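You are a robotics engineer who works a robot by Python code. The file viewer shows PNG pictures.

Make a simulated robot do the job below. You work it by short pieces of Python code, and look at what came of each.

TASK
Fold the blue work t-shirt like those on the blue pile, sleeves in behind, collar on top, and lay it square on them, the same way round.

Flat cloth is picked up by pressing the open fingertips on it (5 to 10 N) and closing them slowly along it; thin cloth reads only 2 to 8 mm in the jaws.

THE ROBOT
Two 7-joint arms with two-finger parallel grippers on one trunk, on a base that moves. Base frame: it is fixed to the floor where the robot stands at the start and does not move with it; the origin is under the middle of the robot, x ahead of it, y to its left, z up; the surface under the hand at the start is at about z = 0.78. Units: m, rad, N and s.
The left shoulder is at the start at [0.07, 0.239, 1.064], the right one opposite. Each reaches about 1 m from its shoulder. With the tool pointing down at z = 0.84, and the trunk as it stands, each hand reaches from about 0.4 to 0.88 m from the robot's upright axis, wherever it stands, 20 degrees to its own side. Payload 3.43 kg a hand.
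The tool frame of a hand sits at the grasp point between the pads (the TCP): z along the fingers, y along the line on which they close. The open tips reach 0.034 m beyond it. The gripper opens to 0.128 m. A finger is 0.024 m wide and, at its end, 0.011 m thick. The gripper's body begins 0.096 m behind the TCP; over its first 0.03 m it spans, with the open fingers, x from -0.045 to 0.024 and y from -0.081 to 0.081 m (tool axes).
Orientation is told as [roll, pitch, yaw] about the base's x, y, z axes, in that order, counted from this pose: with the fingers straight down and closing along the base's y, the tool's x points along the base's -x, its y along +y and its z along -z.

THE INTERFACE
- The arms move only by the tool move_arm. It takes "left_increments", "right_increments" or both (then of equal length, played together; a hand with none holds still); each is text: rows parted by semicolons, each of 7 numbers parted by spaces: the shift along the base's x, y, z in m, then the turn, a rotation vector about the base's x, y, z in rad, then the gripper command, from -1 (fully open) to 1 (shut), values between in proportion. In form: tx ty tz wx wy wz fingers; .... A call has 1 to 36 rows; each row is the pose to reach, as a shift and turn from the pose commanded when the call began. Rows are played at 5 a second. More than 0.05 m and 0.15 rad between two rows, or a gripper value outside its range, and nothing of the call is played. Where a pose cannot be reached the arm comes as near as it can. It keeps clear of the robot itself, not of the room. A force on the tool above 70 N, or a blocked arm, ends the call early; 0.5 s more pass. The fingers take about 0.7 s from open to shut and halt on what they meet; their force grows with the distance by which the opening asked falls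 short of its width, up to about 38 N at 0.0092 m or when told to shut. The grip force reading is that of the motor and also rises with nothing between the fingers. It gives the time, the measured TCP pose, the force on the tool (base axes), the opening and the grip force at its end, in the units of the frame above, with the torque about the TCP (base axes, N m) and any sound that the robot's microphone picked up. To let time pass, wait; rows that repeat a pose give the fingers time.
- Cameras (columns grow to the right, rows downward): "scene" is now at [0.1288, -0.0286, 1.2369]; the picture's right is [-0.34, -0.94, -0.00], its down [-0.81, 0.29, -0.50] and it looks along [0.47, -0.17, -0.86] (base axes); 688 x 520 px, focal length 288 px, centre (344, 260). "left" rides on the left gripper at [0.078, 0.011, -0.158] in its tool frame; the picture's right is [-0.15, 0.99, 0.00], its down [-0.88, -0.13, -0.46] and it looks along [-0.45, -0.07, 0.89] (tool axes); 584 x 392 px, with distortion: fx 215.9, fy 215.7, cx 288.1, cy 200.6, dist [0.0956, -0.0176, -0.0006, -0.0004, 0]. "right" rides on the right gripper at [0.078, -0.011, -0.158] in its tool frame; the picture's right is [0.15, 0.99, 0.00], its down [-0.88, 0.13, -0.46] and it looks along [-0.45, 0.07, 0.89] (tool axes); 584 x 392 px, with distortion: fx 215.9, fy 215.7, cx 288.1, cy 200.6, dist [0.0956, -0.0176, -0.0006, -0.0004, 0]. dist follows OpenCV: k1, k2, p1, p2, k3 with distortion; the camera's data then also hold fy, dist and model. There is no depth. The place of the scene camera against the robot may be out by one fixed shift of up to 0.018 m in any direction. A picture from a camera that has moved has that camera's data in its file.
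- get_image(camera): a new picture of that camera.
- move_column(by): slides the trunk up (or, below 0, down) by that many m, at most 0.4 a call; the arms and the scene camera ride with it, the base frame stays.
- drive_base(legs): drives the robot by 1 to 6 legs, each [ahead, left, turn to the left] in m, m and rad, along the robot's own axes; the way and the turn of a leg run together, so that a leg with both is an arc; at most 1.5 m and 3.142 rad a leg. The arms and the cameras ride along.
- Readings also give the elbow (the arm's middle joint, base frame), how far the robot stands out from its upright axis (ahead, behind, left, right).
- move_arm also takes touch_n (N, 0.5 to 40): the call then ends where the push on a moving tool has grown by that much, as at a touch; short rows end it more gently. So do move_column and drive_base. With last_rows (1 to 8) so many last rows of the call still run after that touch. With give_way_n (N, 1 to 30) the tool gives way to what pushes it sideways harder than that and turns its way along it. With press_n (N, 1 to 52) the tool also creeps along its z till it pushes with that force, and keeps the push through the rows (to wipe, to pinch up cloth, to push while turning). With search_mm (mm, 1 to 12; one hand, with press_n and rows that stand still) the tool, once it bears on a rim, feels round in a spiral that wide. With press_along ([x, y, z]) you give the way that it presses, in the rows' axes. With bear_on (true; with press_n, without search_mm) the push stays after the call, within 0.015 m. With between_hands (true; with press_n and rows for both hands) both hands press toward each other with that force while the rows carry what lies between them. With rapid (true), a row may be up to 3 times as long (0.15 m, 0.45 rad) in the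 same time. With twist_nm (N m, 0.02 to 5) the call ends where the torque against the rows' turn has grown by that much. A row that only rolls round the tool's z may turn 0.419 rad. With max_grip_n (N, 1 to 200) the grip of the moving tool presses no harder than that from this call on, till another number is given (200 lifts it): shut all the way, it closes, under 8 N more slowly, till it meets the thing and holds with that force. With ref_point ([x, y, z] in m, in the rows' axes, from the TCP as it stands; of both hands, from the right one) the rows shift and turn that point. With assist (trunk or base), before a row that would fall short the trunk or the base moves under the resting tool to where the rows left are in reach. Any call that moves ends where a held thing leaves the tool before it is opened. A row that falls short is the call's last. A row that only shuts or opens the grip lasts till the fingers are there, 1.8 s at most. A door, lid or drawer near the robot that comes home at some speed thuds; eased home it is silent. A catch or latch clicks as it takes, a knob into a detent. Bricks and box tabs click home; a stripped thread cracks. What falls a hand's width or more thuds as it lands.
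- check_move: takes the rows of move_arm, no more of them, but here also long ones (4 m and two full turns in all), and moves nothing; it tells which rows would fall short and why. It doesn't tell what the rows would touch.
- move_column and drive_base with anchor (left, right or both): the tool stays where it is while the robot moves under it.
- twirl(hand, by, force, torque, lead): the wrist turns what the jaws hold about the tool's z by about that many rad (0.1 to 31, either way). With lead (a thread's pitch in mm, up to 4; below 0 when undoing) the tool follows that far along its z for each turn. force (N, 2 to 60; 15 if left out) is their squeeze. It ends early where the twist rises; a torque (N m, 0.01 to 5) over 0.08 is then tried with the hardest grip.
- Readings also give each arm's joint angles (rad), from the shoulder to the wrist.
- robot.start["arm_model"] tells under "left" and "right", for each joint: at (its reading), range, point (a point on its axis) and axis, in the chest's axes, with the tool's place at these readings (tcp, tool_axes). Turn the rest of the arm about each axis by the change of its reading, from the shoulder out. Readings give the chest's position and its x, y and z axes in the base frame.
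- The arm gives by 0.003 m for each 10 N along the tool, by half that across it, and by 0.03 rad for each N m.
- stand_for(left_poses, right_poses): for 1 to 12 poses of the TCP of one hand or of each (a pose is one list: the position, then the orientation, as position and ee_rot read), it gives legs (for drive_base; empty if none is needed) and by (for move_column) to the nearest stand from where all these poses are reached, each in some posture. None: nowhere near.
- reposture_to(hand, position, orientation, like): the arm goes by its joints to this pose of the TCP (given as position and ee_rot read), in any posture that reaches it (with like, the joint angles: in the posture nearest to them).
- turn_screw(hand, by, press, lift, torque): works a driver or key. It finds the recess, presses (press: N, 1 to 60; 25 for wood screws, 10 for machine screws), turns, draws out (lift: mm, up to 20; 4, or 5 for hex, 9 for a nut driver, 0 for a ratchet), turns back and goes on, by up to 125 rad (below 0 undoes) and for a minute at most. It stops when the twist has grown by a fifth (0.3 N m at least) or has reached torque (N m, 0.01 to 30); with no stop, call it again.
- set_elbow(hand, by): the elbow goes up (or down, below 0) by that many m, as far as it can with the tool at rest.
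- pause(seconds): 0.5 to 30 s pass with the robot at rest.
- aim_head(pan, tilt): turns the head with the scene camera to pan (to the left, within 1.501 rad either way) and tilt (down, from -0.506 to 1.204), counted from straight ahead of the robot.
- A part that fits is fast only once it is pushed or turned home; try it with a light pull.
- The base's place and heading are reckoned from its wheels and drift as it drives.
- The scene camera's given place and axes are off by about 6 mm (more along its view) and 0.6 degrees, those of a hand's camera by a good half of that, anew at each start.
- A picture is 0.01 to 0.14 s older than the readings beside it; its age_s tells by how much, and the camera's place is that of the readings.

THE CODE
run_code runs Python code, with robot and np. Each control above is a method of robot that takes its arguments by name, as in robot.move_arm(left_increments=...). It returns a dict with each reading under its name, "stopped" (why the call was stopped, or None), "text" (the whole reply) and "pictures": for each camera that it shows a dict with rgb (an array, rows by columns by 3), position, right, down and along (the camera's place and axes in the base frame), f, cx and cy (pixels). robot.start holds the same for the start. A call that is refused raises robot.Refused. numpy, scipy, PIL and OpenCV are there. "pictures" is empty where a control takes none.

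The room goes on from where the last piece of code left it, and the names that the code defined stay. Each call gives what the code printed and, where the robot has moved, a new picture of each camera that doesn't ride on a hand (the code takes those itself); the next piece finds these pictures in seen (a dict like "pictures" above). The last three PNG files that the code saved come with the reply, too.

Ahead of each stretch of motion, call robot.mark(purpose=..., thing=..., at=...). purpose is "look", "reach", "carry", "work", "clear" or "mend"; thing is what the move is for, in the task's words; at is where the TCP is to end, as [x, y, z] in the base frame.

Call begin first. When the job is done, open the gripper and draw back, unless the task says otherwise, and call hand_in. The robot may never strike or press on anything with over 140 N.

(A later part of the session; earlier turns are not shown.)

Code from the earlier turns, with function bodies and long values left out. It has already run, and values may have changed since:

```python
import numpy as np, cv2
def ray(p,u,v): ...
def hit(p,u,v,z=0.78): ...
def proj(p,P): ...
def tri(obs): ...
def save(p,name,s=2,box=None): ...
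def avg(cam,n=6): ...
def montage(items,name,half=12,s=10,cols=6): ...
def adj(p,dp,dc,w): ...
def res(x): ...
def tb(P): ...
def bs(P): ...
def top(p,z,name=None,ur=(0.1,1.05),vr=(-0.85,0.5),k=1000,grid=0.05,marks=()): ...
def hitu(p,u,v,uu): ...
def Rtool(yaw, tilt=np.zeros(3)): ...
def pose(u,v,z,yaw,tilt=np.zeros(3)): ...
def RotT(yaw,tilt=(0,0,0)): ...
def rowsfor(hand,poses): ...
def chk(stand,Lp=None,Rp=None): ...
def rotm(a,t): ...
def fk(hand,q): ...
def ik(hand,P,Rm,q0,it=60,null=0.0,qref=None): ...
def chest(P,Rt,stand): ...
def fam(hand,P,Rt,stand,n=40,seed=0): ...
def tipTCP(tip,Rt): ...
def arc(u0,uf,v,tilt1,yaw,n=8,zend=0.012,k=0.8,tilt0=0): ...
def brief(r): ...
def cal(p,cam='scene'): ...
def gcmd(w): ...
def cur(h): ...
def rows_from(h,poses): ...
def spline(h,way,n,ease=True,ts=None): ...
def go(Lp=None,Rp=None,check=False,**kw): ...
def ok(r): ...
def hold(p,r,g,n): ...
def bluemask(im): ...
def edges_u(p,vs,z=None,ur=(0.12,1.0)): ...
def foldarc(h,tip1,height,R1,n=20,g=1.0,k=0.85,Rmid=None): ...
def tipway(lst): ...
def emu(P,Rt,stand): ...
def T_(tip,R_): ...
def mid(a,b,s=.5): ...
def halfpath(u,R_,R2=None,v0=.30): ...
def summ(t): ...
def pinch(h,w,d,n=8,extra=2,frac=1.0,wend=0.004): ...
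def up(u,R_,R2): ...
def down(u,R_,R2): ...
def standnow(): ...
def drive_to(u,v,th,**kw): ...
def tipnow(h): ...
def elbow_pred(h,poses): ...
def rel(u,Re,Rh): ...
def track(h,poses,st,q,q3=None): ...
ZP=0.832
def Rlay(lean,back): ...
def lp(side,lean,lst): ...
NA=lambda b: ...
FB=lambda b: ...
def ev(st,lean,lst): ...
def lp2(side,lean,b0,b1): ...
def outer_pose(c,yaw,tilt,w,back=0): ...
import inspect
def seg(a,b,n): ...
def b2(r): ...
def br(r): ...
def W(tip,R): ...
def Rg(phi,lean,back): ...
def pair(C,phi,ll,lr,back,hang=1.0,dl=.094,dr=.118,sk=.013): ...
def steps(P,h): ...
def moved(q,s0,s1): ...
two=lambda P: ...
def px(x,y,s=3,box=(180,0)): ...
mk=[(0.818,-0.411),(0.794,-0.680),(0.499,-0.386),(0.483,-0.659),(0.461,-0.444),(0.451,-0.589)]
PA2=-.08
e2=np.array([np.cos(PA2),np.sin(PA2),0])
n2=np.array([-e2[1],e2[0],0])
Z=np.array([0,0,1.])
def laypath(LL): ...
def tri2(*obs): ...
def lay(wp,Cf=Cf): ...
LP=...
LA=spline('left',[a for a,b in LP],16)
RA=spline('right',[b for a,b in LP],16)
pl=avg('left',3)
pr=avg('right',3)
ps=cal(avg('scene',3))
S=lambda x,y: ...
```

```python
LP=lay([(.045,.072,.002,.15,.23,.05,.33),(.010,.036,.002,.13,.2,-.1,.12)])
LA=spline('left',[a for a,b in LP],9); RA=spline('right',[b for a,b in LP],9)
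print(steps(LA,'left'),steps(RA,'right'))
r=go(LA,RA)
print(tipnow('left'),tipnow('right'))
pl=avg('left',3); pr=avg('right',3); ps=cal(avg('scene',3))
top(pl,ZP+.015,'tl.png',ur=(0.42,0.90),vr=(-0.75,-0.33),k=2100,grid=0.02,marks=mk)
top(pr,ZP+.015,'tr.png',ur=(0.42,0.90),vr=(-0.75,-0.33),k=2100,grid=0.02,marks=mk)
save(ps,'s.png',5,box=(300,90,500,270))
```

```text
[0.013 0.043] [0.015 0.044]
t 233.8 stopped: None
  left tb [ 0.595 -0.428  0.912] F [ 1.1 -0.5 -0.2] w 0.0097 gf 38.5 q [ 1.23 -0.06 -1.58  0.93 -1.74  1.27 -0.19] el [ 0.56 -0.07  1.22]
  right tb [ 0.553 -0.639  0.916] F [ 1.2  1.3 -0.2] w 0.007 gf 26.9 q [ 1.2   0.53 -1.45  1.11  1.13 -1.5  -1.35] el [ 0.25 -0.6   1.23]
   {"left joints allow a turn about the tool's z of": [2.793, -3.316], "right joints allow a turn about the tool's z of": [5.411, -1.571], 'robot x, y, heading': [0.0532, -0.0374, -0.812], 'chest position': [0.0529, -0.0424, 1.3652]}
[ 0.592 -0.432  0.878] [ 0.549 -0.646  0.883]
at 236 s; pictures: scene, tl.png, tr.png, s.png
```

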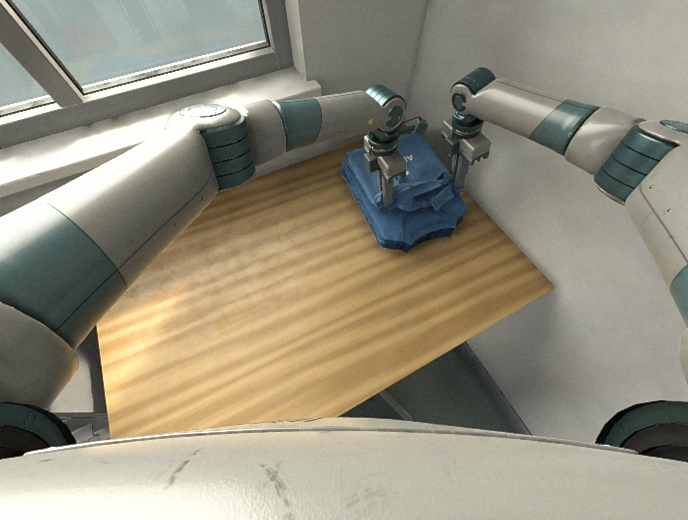

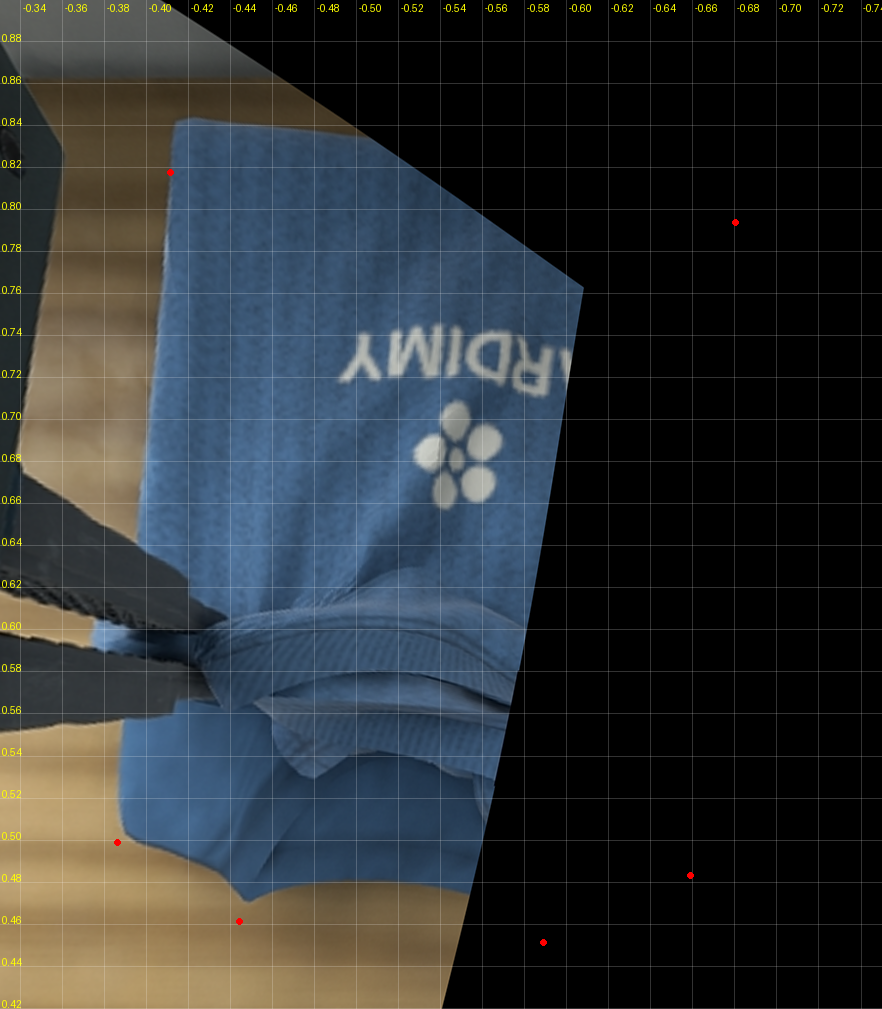

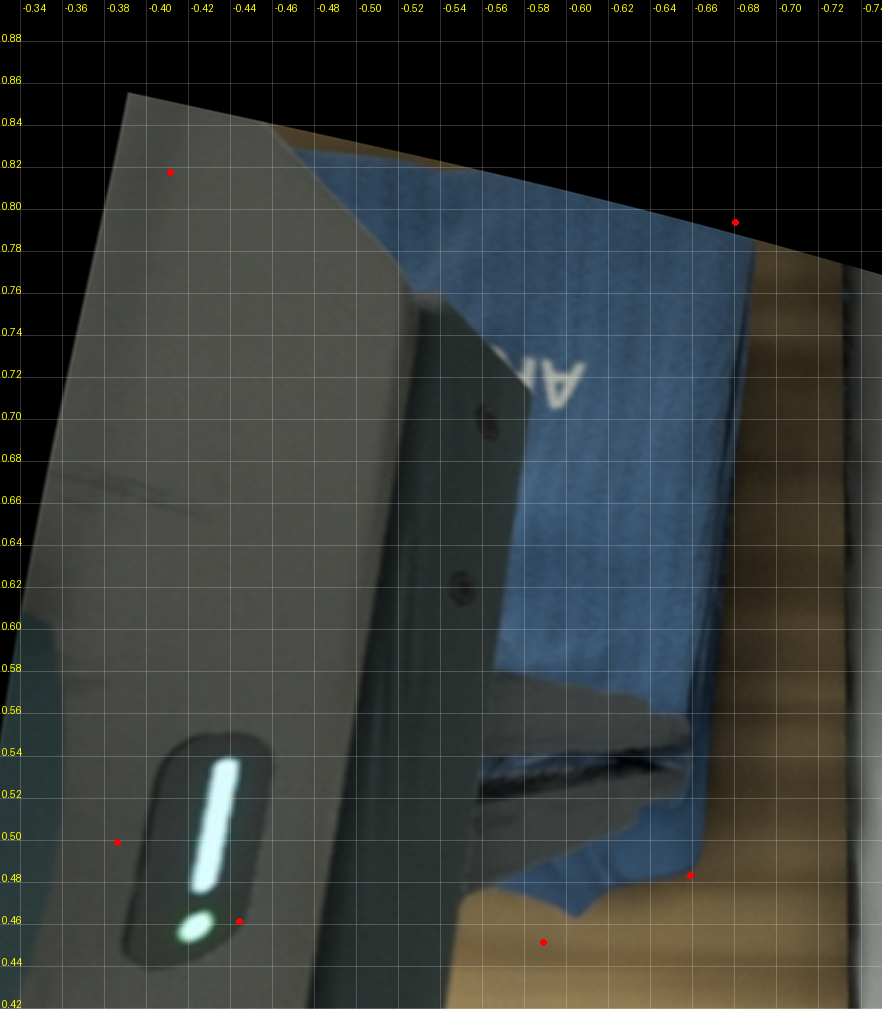

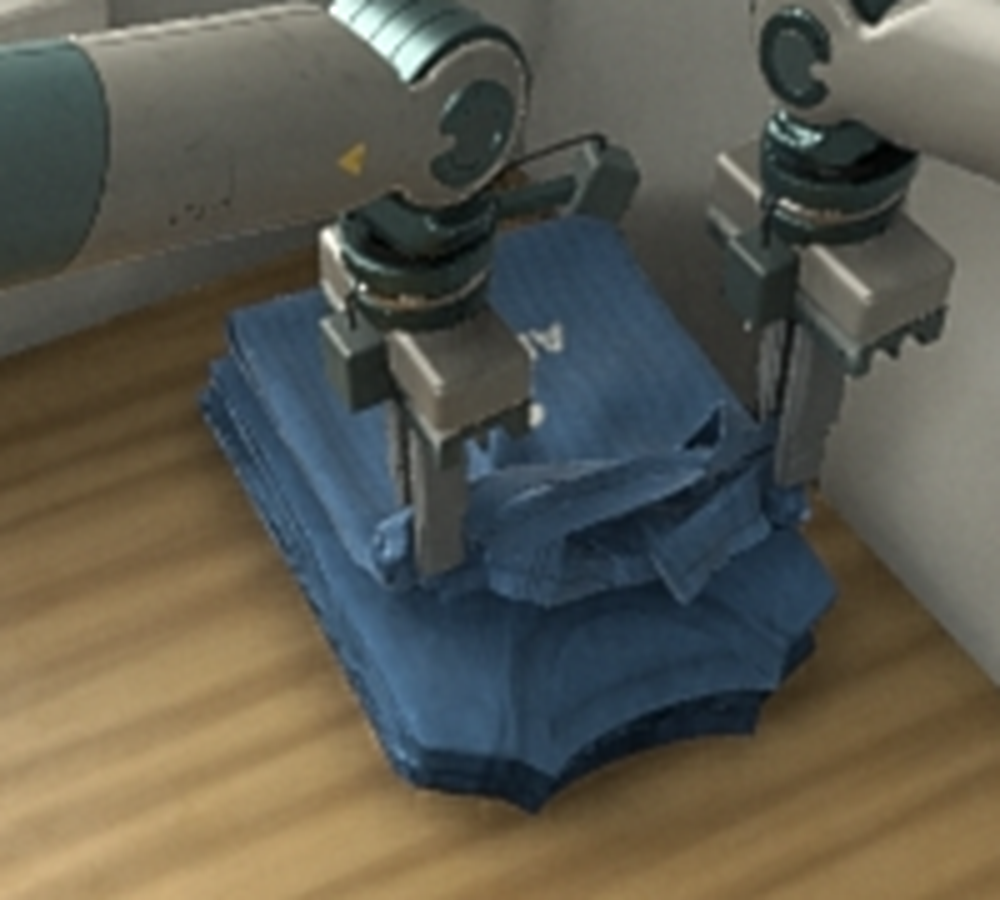

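```python
S0=lambda x,y:(280+x/5,60+y/5)
for z in (.845,.852):
    a=tb(hit(ps,*S(232,314),z)); b=tb(hit(ps,*S(612,222),z))
    A=tb(hit(ps,*S0(314,513),ZP-.004)); B=tb(hit(ps,*S0(680,408),ZP-.004))
    print(z,'L',((a-A)@e2).round(3),((a-A)@n2).round(3),'R',((b-B)@e2).round(3),((b-B)@n2).round(3))
pp=[proj(pl,bs(np.array([.842,-.414,ZP+.015])))]
print(pp)
save(pl,'l.png',2); save(pr,'r.png',2); save(ps,'s.png',8,box=(330,120,450,200))
```

```text
0.845 L 0.019 -0.021 R 0.006 -0.024
0.852 L 0.012 -0.018 R -0.001 -0.018
[array([ 56.038, 248.458])]
at 236 s; pictures: l.png, r.png, s.png
```

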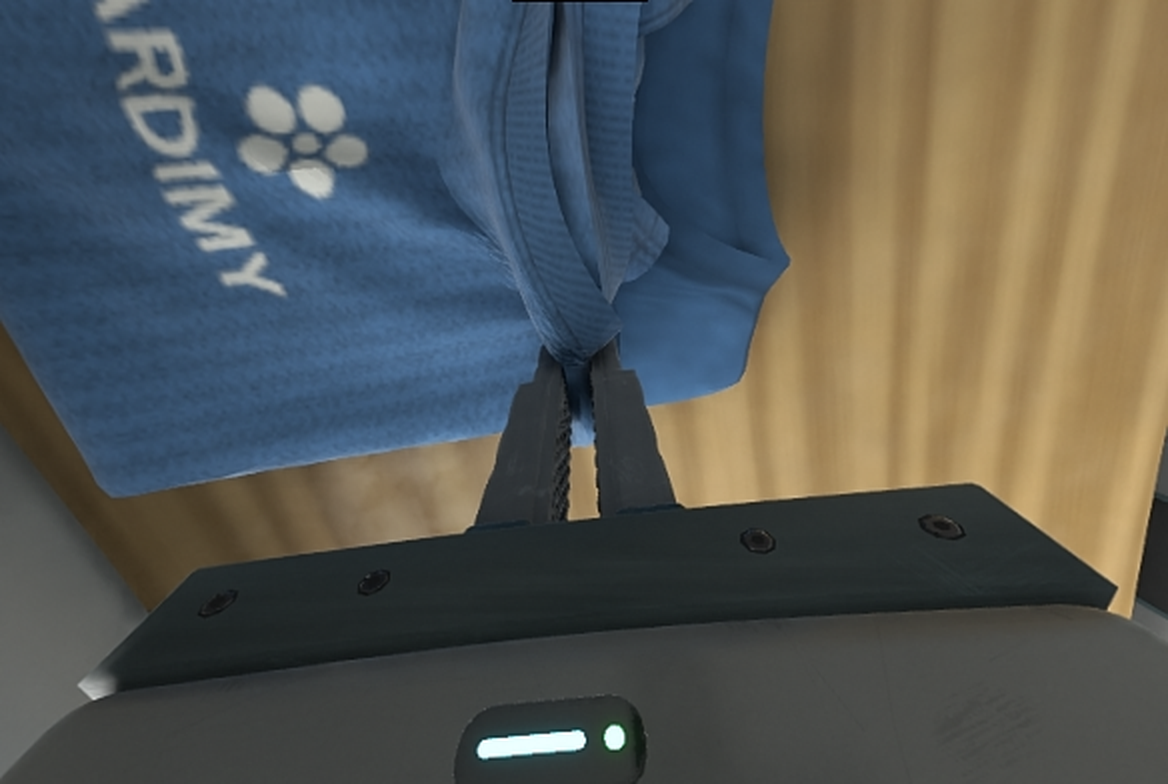

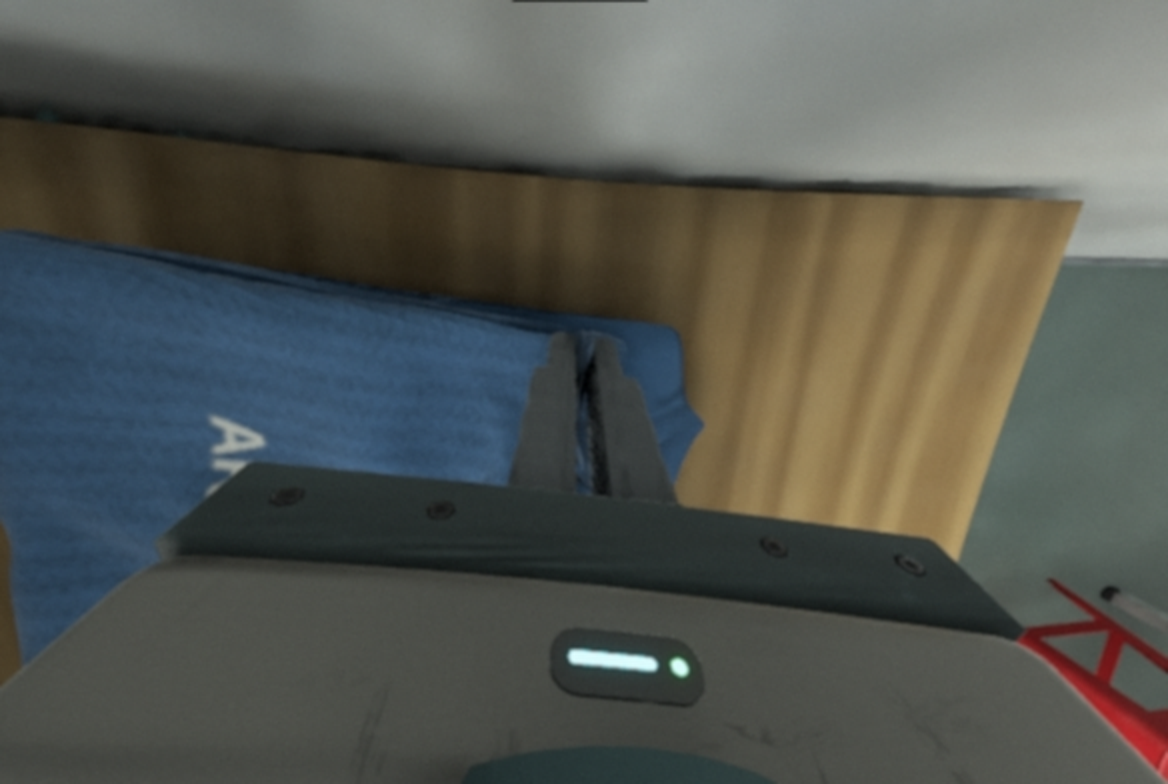

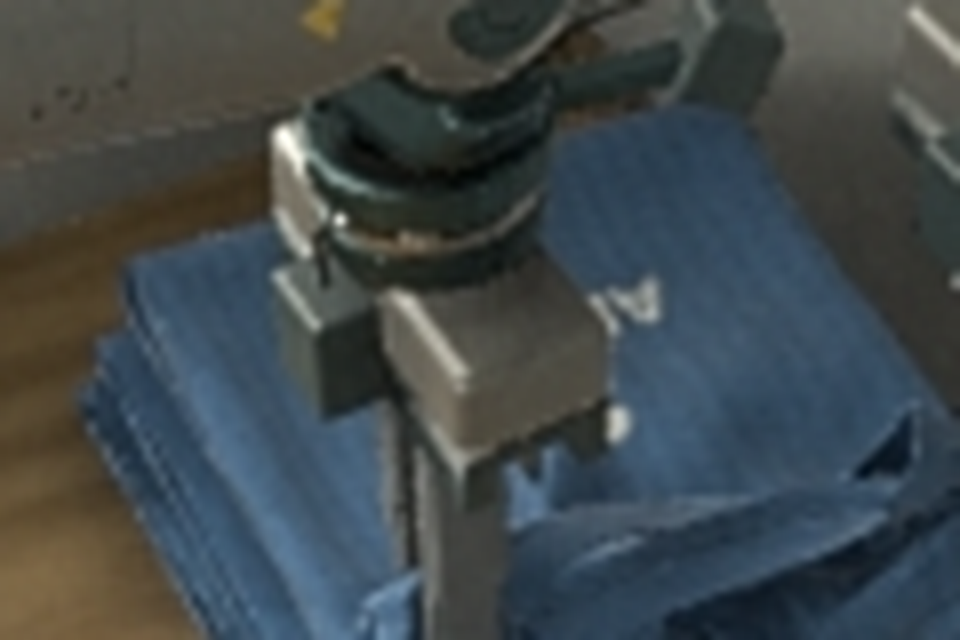

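```python
print('left corner',tri2((ps,S(232,314)),(pl,(56,248.5))))
print('A top (scene,right)',tri2((ps,(330+655/8,120+280/8)),(pr,(106,209))))
print('R leg (left,right)',tri2((pl,(60,2)),(pr,(104,247))))
for p in (pl,pr,ps): print(tb(np.array(p['position'])).round(3))
for z in (.845,.855,.865):
    print(z,'Lcorner',tb(hit(pl,56,248.5,z)).round(3),'left edge mid',tb(hit(pl,150,235,z)).round(3),'right edge',tb(hit(pr,10,116,z)).round(3),tb(hit(pr,150,143,z)).round(3),'fold',tb(hit(pr,3,280,z)).round(3))
```

```text
left corner (array([ 0.819, -0.419,  0.863]), [0.0041, 0.0041])
A top (scene,right) (array([ 0.724, -0.608,  0.849]), [0.0008, 0.0008])
R leg (left,right) (array([ 0.708, -0.584,  0.882]), [0.0027, 0.0027])
[ 0.595 -0.485  1.078]
[ 0.577 -0.688  1.085]
[ 0.175 -0.085  1.513]
0.845 Lcorner [ 0.844 -0.413  0.845] left edge mid [ 0.754 -0.402  0.845] right edge [ 0.782 -0.689  0.845] [ 0.681 -0.674  0.845] fold [ 0.825 -0.531  0.845]
0.855 Lcorner [ 0.834 -0.416  0.855] left edge mid [ 0.747 -0.406  0.855] right edge [ 0.773 -0.689  0.855] [ 0.676 -0.675  0.855] fold [ 0.815 -0.538  0.855]
0.865 Lcorner [ 0.823 -0.419  0.865] left edge mid [ 0.74  -0.409  0.865] right edge [ 0.765 -0.689  0.865] [ 0.672 -0.676  0.865] fold [ 0.804 -0.545  0.865]
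at 236 s; pictures: none, as the robot has not moved
```

```python
LP=lay([(.001,.030,.0005,.10,.18,-.13,.08),(.002,.012,0,.07,.15,-.06,.03),(.005,0.0,0,.05,.13,.05,0),(.006,-.016,0,.05,.13,.12,0)])
LA=spline('left',[a for a,b in LP],11,ease=False); RA=spline('right',[b for a,b in LP],11,ease=False)
print(steps(LA,'left'),steps(RA,'right'))
for a,b in zip(LA,RA): print(a[0],b[0])
t=go(LA,RA,check=True)['text']
assert 'every row is in reach' in t
robot.mark(purpose='carry',thing='blue work t-shirt',at=[float(x) for x in bs(RA[-2][0])])
r=go(LA,RA,touch_n=3.5)
print(tipnow('left'),tipnow('right'))
pl=avg('left',3); pr=avg('right',3); ps=cal(avg('scene',3))
save(pl,'l.png',4,box=(170,20,430,250)); save(pr,'r.png',4,box=(170,90,430,260))
save(ps,'s.png',6,box=(325,115,490,265))
```

```text
[0.008 0.027] [0.009 0.027]
[ 0.589 -0.429  0.908] [ 0.545 -0.64   0.911]
[ 0.587 -0.43   0.903] [ 0.544 -0.64   0.904]
[ 0.586 -0.43   0.897] [ 0.543 -0.641  0.897]
[ 0.586 -0.431  0.891] [ 0.543 -0.641  0.891]
[ 0.586 -0.431  0.887] [ 0.543 -0.642  0.887]
[ 0.585 -0.431  0.884] [ 0.543 -0.642  0.885]
[ 0.585 -0.431  0.882] [ 0.542 -0.642  0.882]
[ 0.585 -0.431  0.879] [ 0.542 -0.642  0.879]
[ 0.585 -0.431  0.875] [ 0.542 -0.642  0.875]
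[ 0.584 -0.431  0.869] [ 0.541 -0.642  0.869]
[ 0.584 -0.431  0.862] [ 0.541 -0.642  0.861]
check: every row is in reach
t 241.5 stopped: stopped in row 6 (left hand): the force on the tool changed by as much as was asked; the commanded pose now lies on the row's line, as far along as the tool got
  left tb [ 0.586 -0.43   0.891] F [-0.3 -0.5  1.5] w 0.0097 gf 38.1 q [ 1.21 -0.11 -1.63  0.9  -1.78  1.26 -0.15] el [ 0.55 -0.09  1.22]
  right tb [ 0.543 -0.641  0.891] F [-0.6  0.9  1.8] w 0.007 gf 27.6 q [ 1.14  0.58 -1.42  1.14  1.14 -1.41 -1.36] el [ 0.22 -0.6   1.21]
   {"left joints allow a turn about the tool's z of": [2.793, -3.142], "right joints allow a turn about the tool's z of": [5.411, -1.571], 'robot x, y, heading': [0.0532, -0.0374, -0.812], 'chest position': [0.053, -0.0419, 1.3651], 'stopped in row 6 (left hand)': "the force on the tool changed by as much as was asked; the commanded pose now lies on the row's line, as far along as the tool got"}
[ 0.584 -0.433  0.857] [ 0.541 -0.646  0.857]
at 242 s; pictures: scene, l.png, r.png, s.png
```

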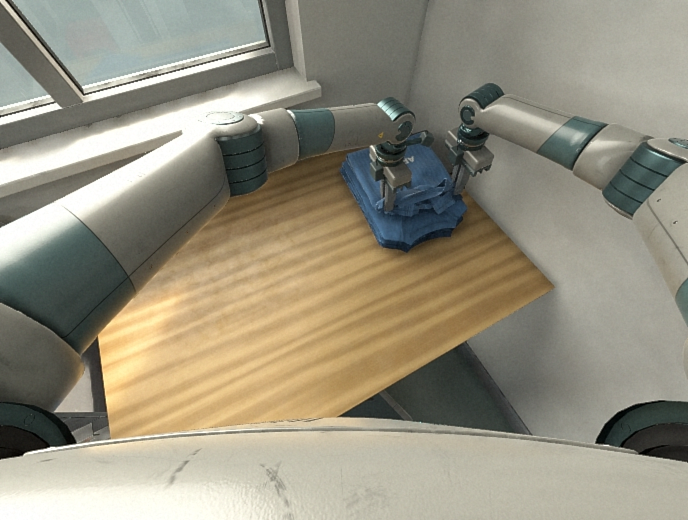

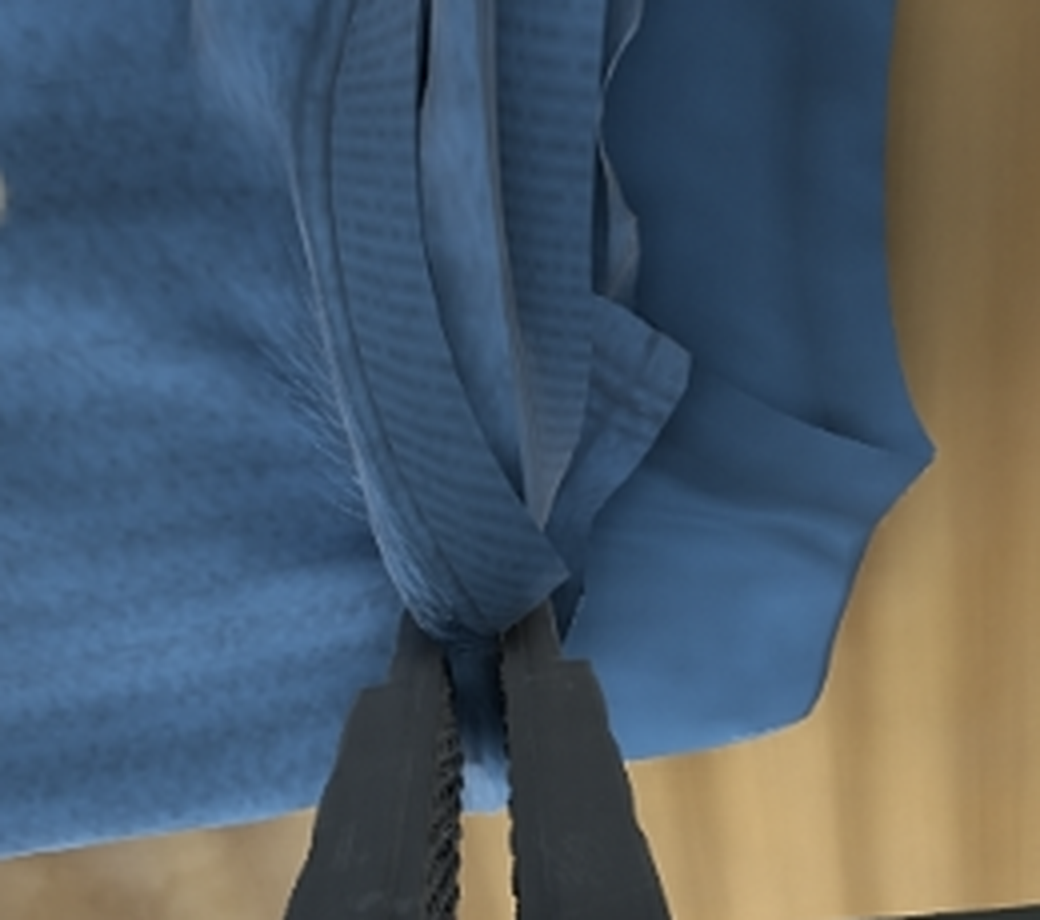

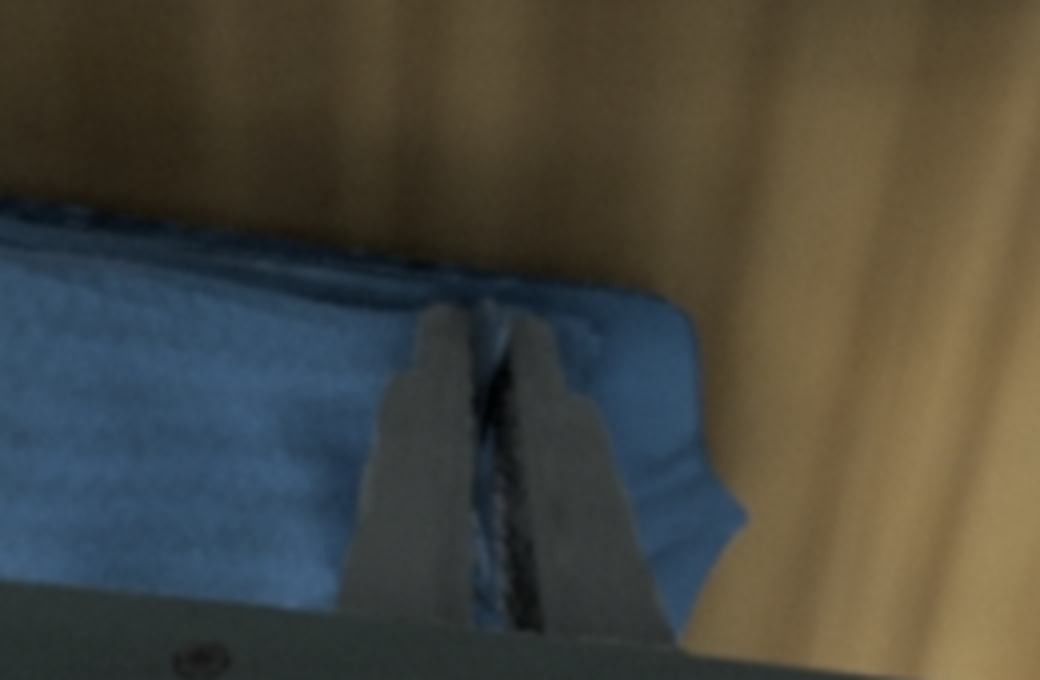

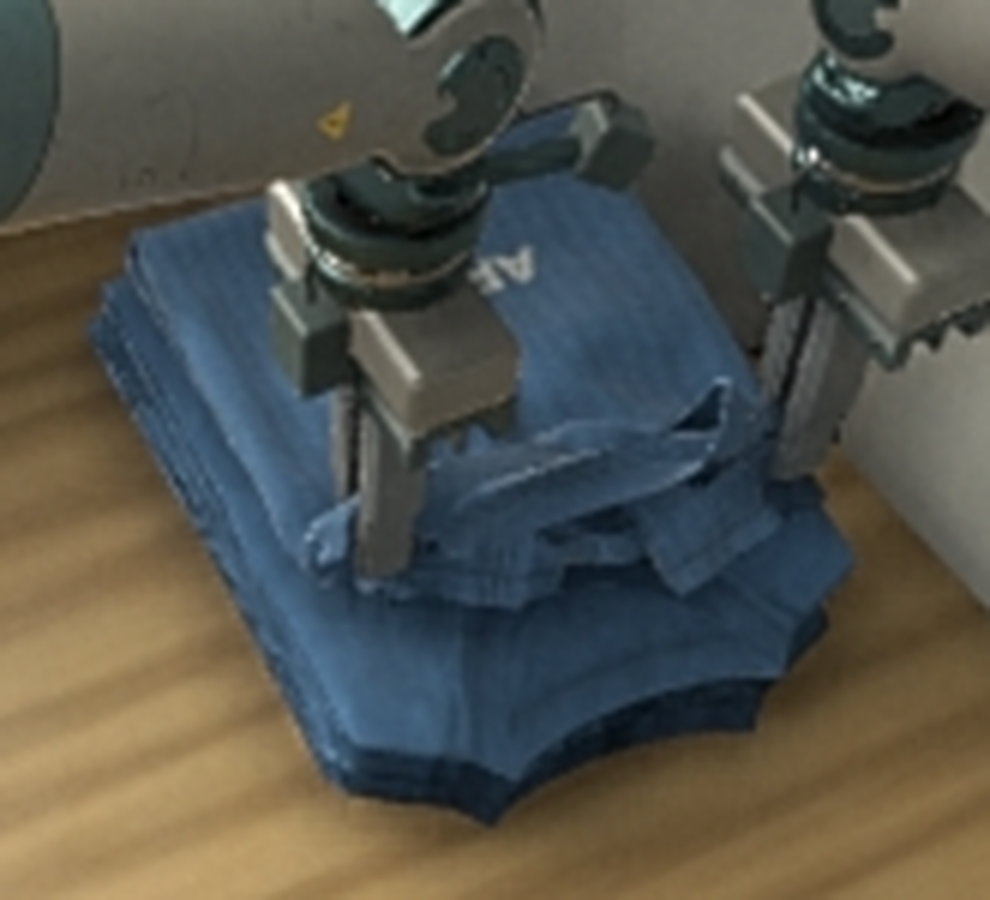

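```python
tl=tipnow('left'); tr=tipnow('right')
La=W(tl+e2*.003-Z*.005,Rg(PA2,.05,.14)); Ra=W(tr+e2*.003-Z*.005,Rg(PA2,.13,.14))
LA=spline('left',[La],4)+[La]*2; RA=spline('right',[Ra],4)+[Ra]*2
print(steps(LA,'left'),steps(RA,'right'))
r=go(LA,RA,press_n=4,press_along=[0,0,-1])
print(tipnow('left'),tipnow('right'))
pl=avg('left',3); pr=avg('right',3); ps=cal(avg('scene',3))
save(pl,'l.png',4,box=(170,20,430,250)); save(pr,'r.png',4,box=(170,90,430,260))
save(ps,'s.png',6,box=(325,115,490,265))
```

```text
[0.002 0.058] [0.002 0.056]
t 243.9 stopped: None
  left tb [ 0.581 -0.431  0.89 ] F [-0.6 -0.   4.2] w 0.0097 gf 37.9 q [ 1.24 -0.12 -1.73  1.02 -1.95  1.26  0.07] el [ 0.55 -0.09  1.22]
  right tb [ 0.538 -0.642  0.887] F [-0.8  0.8  2.8] w 0.007 gf 27.1 q [ 1.08  0.69 -1.38  1.32  1.07 -1.24 -1.3 ] el [ 0.18 -0.63  1.21]
   {"left joints allow a turn about the tool's z of": [2.967, -3.316], "right joints allow a turn about the tool's z of": [5.585, -1.745], 'robot x, y, heading': [0.0532, -0.0374, -0.812], 'chest position': [0.0512, -0.0412, 1.3652]}
[ 0.586 -0.433  0.856] [ 0.542 -0.647  0.854]
at 244 s; pictures: scene, l.png, r.png, s.png
```

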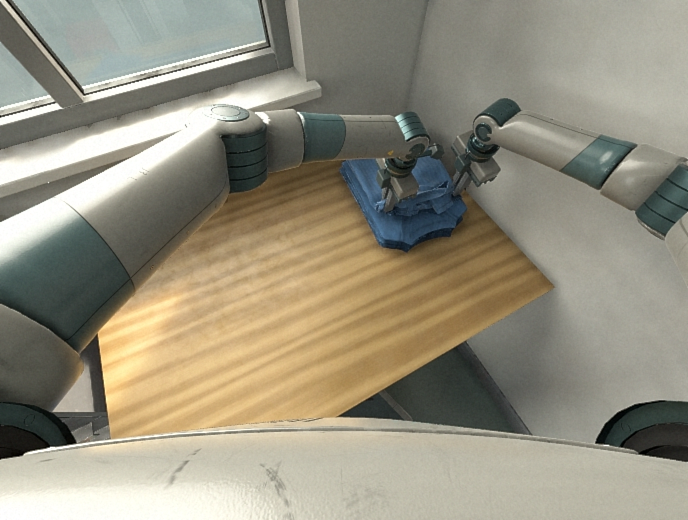

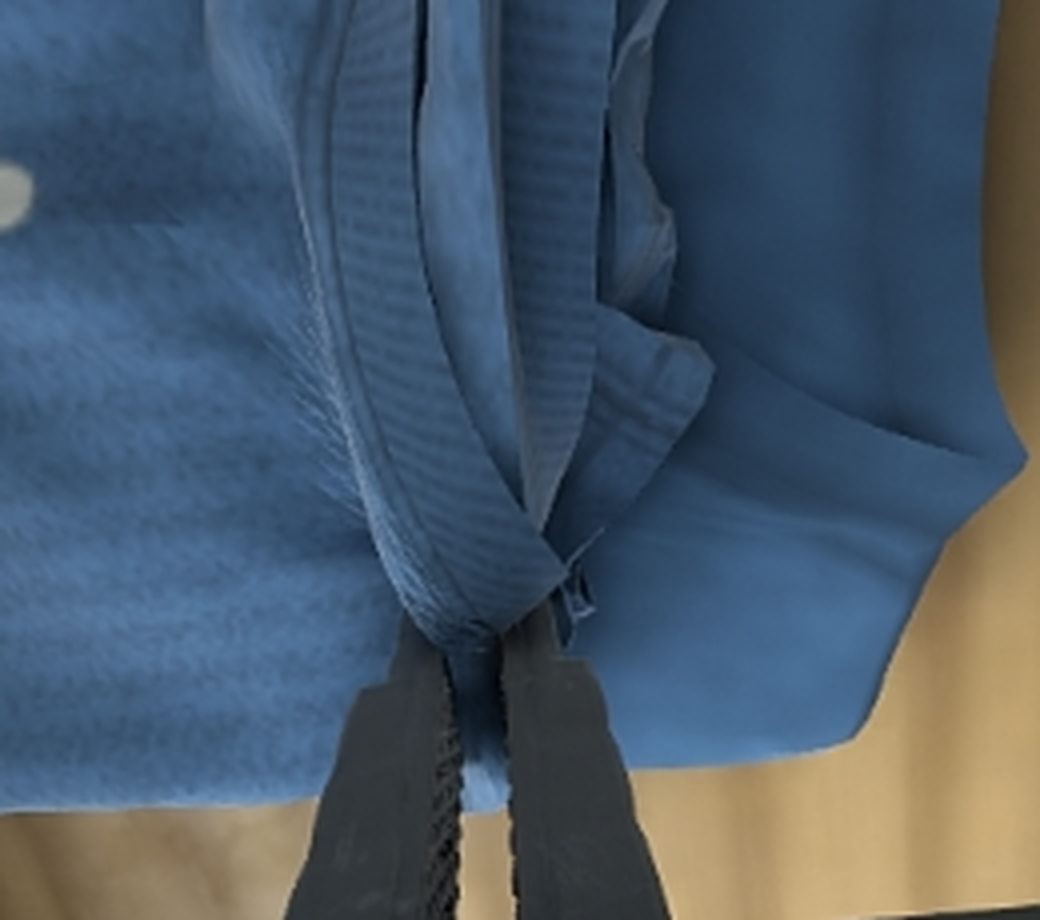

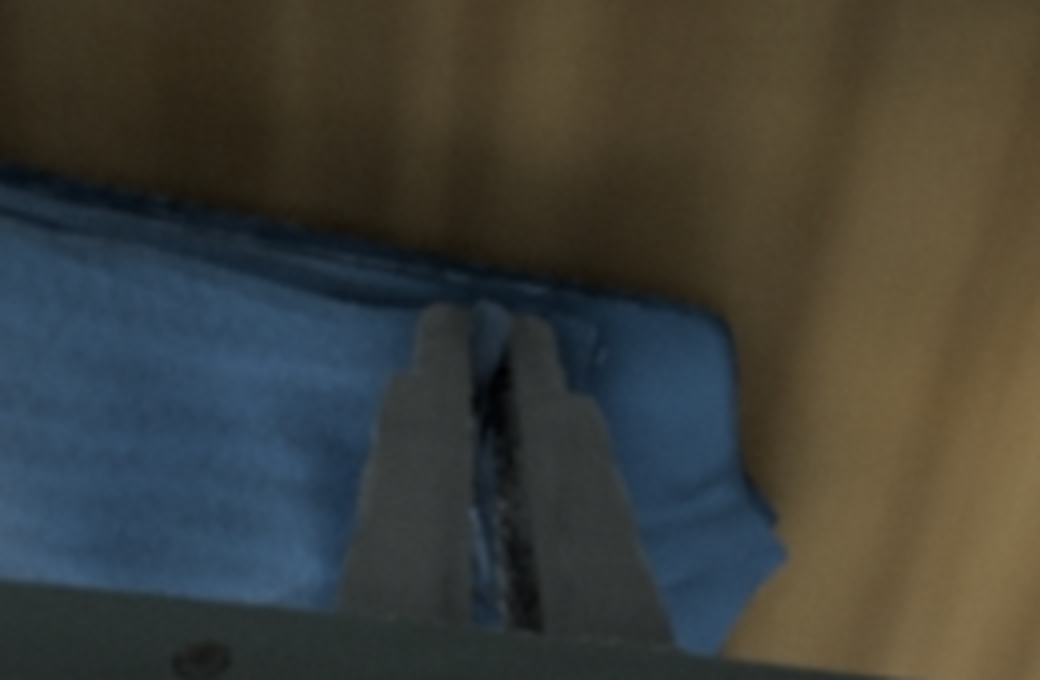

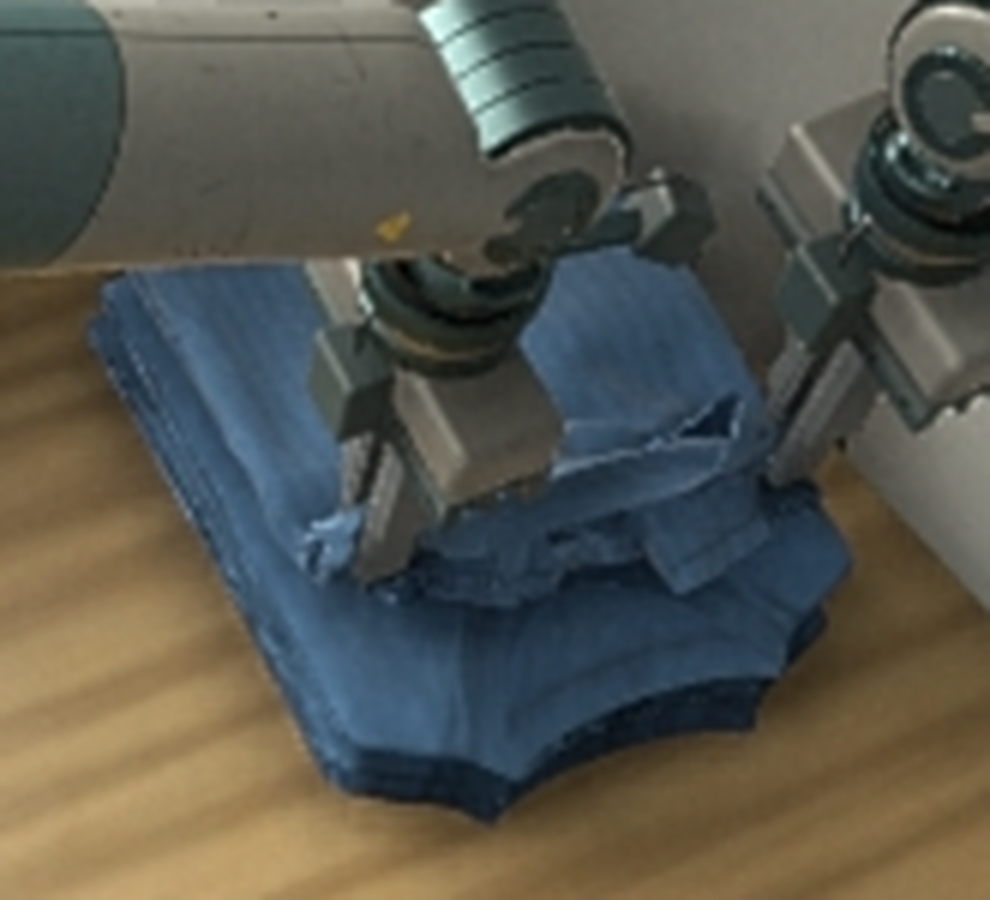

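```python
def unpinch(h,w0,w1,travel,lean0,lean1,b0,b1,n=9):
    t0=tipnow(h); _,Rc=cur(h); ya=lambda b:e2*np.cos(b)+Z*np.sin(b)
    c0=t0-(w0/2+.011)*ya(b0); out=[]; dR=Rg(PA2,lean0,b0).inv()*Rc
    for i in range(n+1):
        f=i/n; w=w0+.004+(w1-w0-.004)*f; b=b0+(b1-b0)*min(1,2*f); R=Rg(PA2,lean0+(lean1-lean0)*f,b)*dR
        c=c0-e2*(.002+(travel-.002)*f)
        q=T_(c+(w/2+.011)*ya(b),R); out.append((q[0],q[1],gcmd(w)))
    print(h,'contact',c0,'->',c)
    return out+[out[-1]]
LA=unpinch('left',.0097,.076,.072,.05,.05,.14,.22); RA=unpinch('right',.007,.056,.052,.13,.17,.14,.22)
for a,b in zip(LA,RA): print(a[0],round(a[2],2),b[0],round(b[2],2))
print(np.array(elbow_pred('right',RA)[0])[:,1].round(3))
print(go(LA,RA,check=True)['text'])
```

```text
left contact [ 0.57  -0.432  0.854] -> [ 0.498 -0.426  0.854]
right contact [ 0.528 -0.646  0.852] -> [ 0.476 -0.641  0.852]
[ 0.581 -0.431  0.89 ] 0.79 [ 0.538 -0.642  0.888] 0.83
[ 0.576 -0.431  0.891] 0.68 [ 0.534 -0.642  0.888] 0.75
[ 0.571 -0.43   0.892] 0.57 [ 0.53  -0.641  0.889] 0.67
[ 0.566 -0.43   0.893] 0.46 [ 0.527 -0.641  0.89 ] 0.59
[ 0.561 -0.429  0.894] 0.35 [ 0.523 -0.64   0.891] 0.52
[ 0.556 -0.429  0.895] 0.25 [ 0.519 -0.64   0.891] 0.44
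[ 0.552 -0.429  0.896] 0.14 [ 0.516 -0.64   0.892] 0.36
[ 0.547 -0.428  0.896] 0.03 [ 0.513 -0.639  0.892] 0.28
[ 0.543 -0.428  0.897] -0.08 [ 0.51  -0.639  0.893] 0.2
[ 0.539 -0.428  0.898] -0.19 [ 0.507 -0.638  0.893] 0.13
[ 0.539 -0.428  0.898] -0.19 [ 0.507 -0.638  0.893] 0.13
[-0.622 -0.625 -0.628 -0.631 -0.634 -0.636 -0.637 -0.638 -0.639 -0.64  -0.64 ]
check: every row is in reach
every row is in reach
at 244 s; pictures: scene
```

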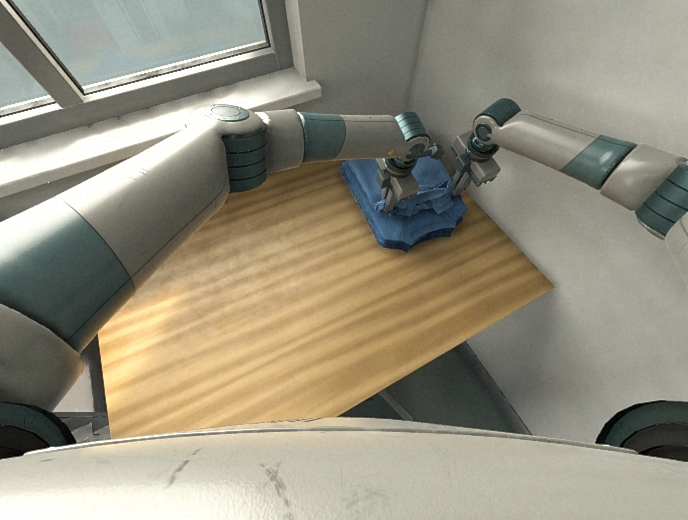

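```python
def unp(h,w0,w1,travel,lean0,lean1,b0=.14,b1=.25,n=10):
    t0=tipnow(h); _,Rc=cur(h); ya=lambda b:e2*np.cos(b)+Z*np.sin(b)
    c0=t0-(w0/2+.011)*ya(b0); out=[]; dR=Rg(PA2,lean0,b0).inv()*Rc
    def P(c,w,b,l):
        q=T_(c+(w/2+.011)*ya(b),Rg(PA2,l,b)*dR); return (q[0],q[1],gcmd(w))
    out.append(P(c0-Z*.001,w0+.004,(b0+b1)/2,lean0)); out.append(P(c0-Z*.002-e2*.001,w0+.007,b1,lean0)); out.append(P(c0-Z*.002-e2*.003,w0+.009,b1,lean0))
    for i in range(1,n+1):
        f=i/n; out.append(P(c0-Z*.002-e2*(.003+(travel-.003)*f),w0+.009+(w1-w0-.009)*f,b1,lean0+(lean1-lean0)*f))
    return out
LU=unp('left',.0097,.076,.072,.05,.05); RU=unp('right',.007,.056,.052,.13,.17)
robot.mark(purpose='work',thing='blue work t-shirt (draw the collar end flat)',at=[float(x) for x in bs(RU[-1][0])])
r=go(LU[:8],RU[:8],press_n=4,press_along=[0,0,-1])
print(tipnow('left'),tipnow('right'),LU[7][0],RU[7][0])
pl=avg('left',3); pr=avg('right',3); ps=cal(avg('scene',3))
save(pl,'l.png',4,box=(170,20,430,250)); save(pr,'r.png',4,box=(170,90,430,260))
save(ps,'s.png',6,box=(325,115,490,265))
```

```text
t 245.9 stopped: None
  left tb [ 0.559 -0.429  0.892] F [1.  0.1 0. ] w 0.0472 gf 0.0 q [ 1.25 -0.13 -1.8   1.16 -2.07  1.29  0.26] el [ 0.55 -0.09  1.23]
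  right tb [ 0.521 -0.64   0.888] F [ 0.6 -0.4 -0.9] w 0.0363 gf 0.1 q [ 1.03  0.78 -1.37  1.48  0.97 -1.15 -1.21] el [ 0.14 -0.64  1.2 ]
   {"left joints allow a turn about the tool's z of": [3.316, -3.142], "right joints allow a turn about the tool's z of": [5.585, -1.92], 'robot x, y, heading': [0.0532, -0.0374, -0.81], 'chest position': [0.0515, -0.0421, 1.3652]}
[ 0.567 -0.431  0.859] [ 0.529 -0.645  0.855] [ 0.558 -0.429  0.894] [ 0.52 -0.64  0.89]
at 248 s; pictures: scene, l.png, r.png, s.png
```

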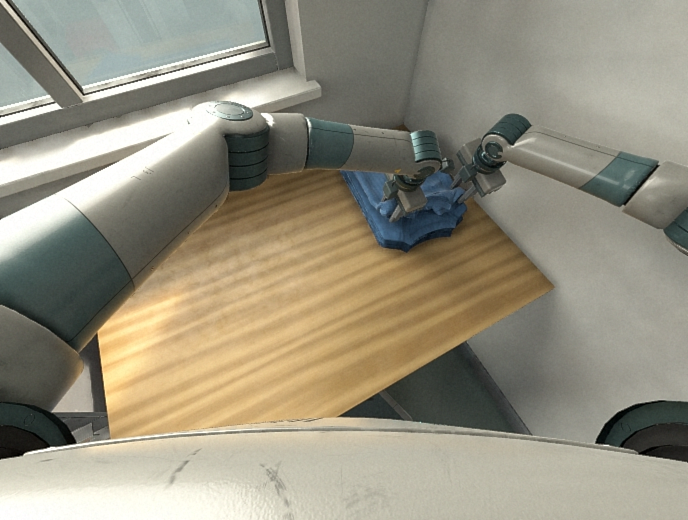

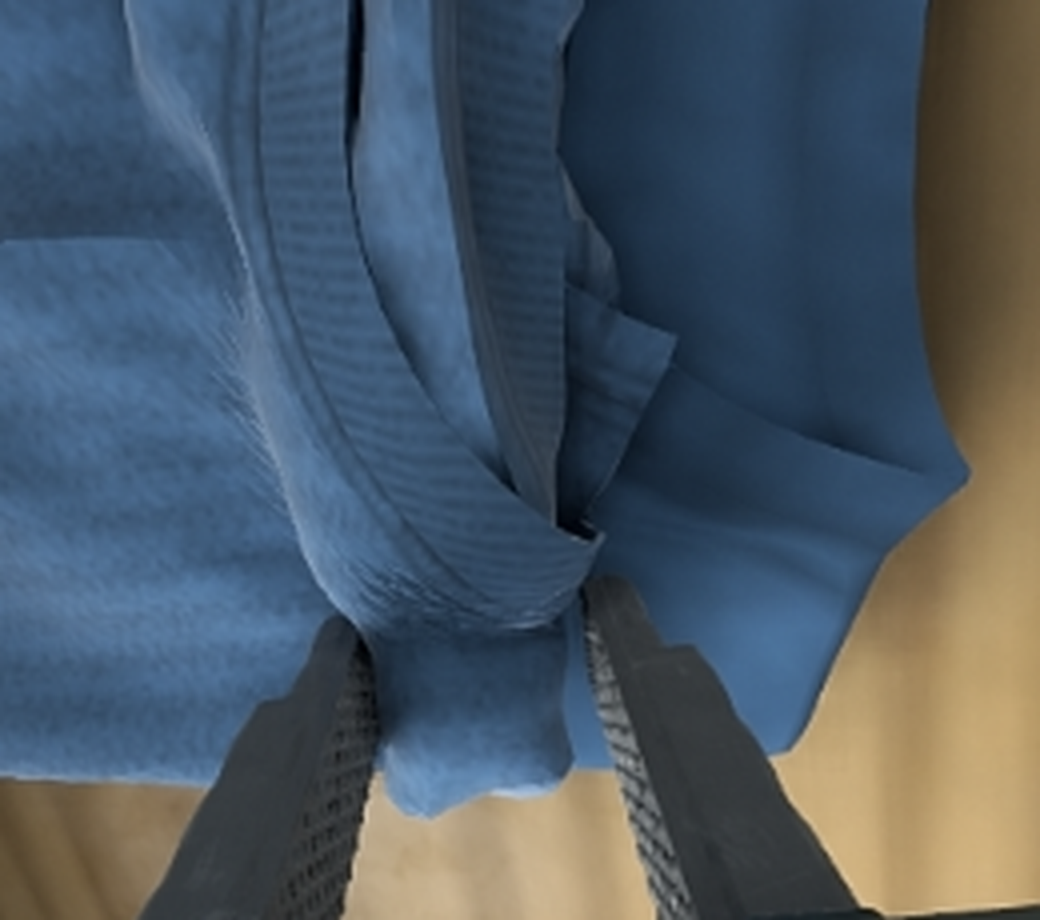

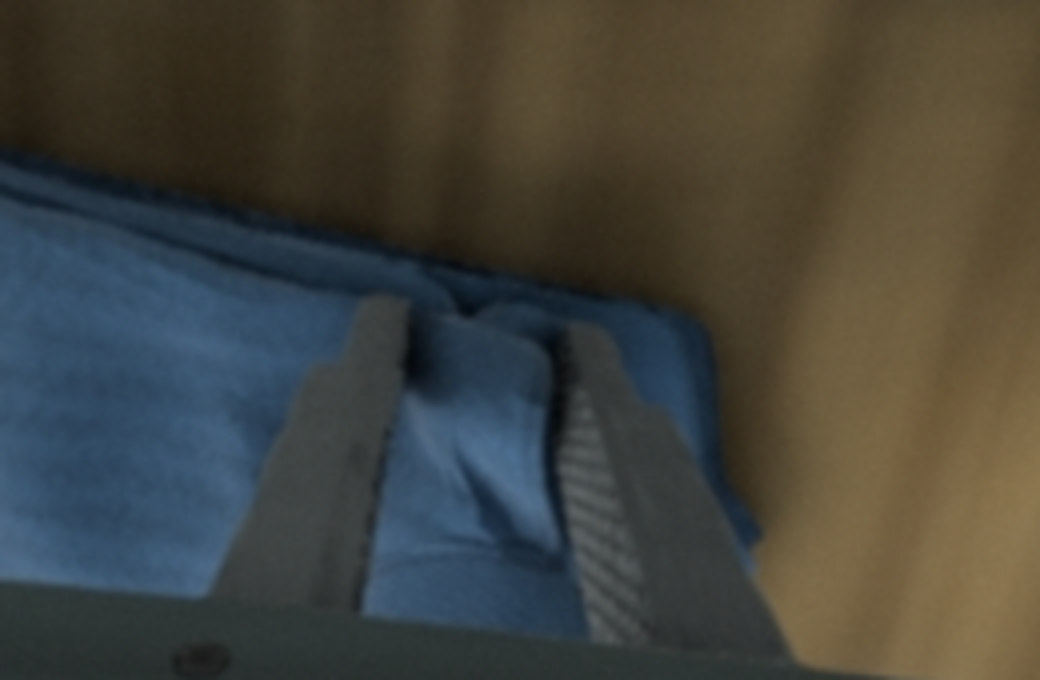

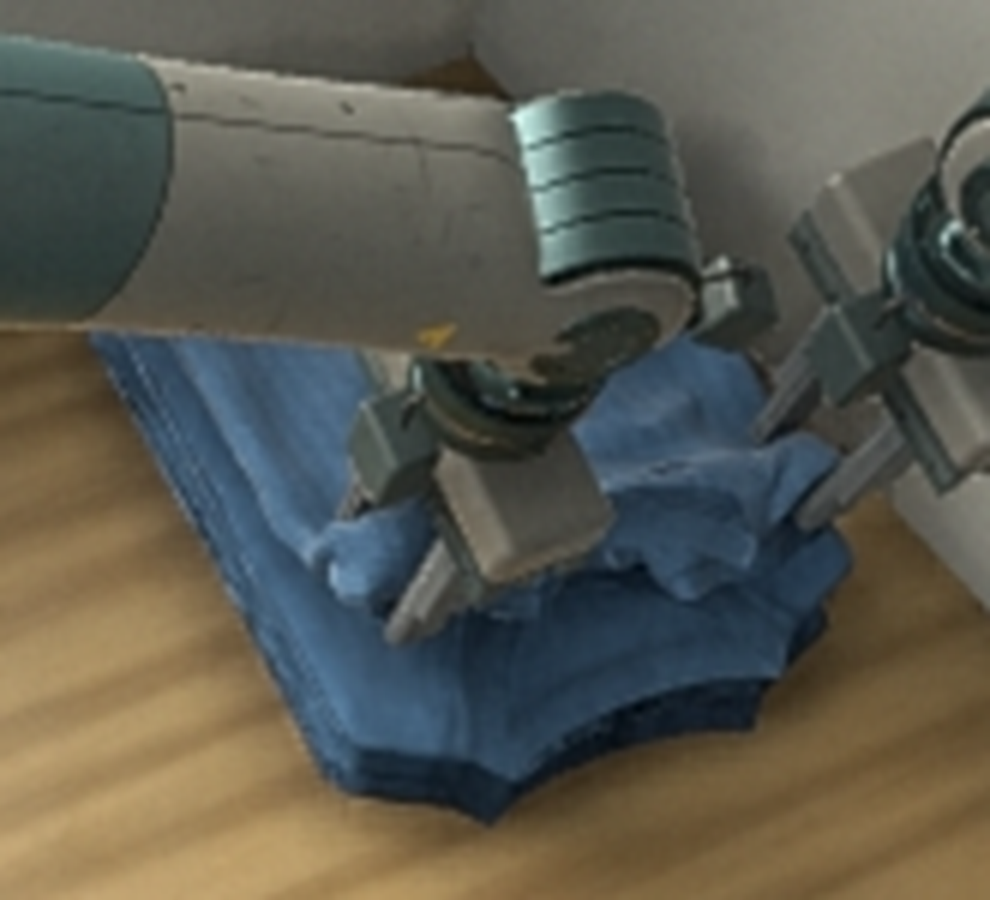

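```python
from PIL import Image, ImageOps
def enh(p,name,box,s):
    a=np.asarray(p['rgb'],float)[box[1]:box[3],box[0]:box[2]]
    lo,hi=np.percentile(a,1),np.percentile(a,99.5); a=np.clip((a-lo)/(hi-lo),0,1)**.8*255
    Image.fromarray(a.astype(np.uint8)).resize(((box[2]-box[0])*s,(box[3]-box[1])*s),Image.BICUBIC).save(name)
pl=avg('left',8); pr=avg('right',8); ps=cal(avg('scene',8))
enh(pr,'r.png',(240,135,370,255),8); enh(pl,'l.png',(240,60,380,240),6); enh(ps,'s.png',(370,175,475,240),10)
```

```text
at 256 s; pictures: r.png, l.png, s.png
```

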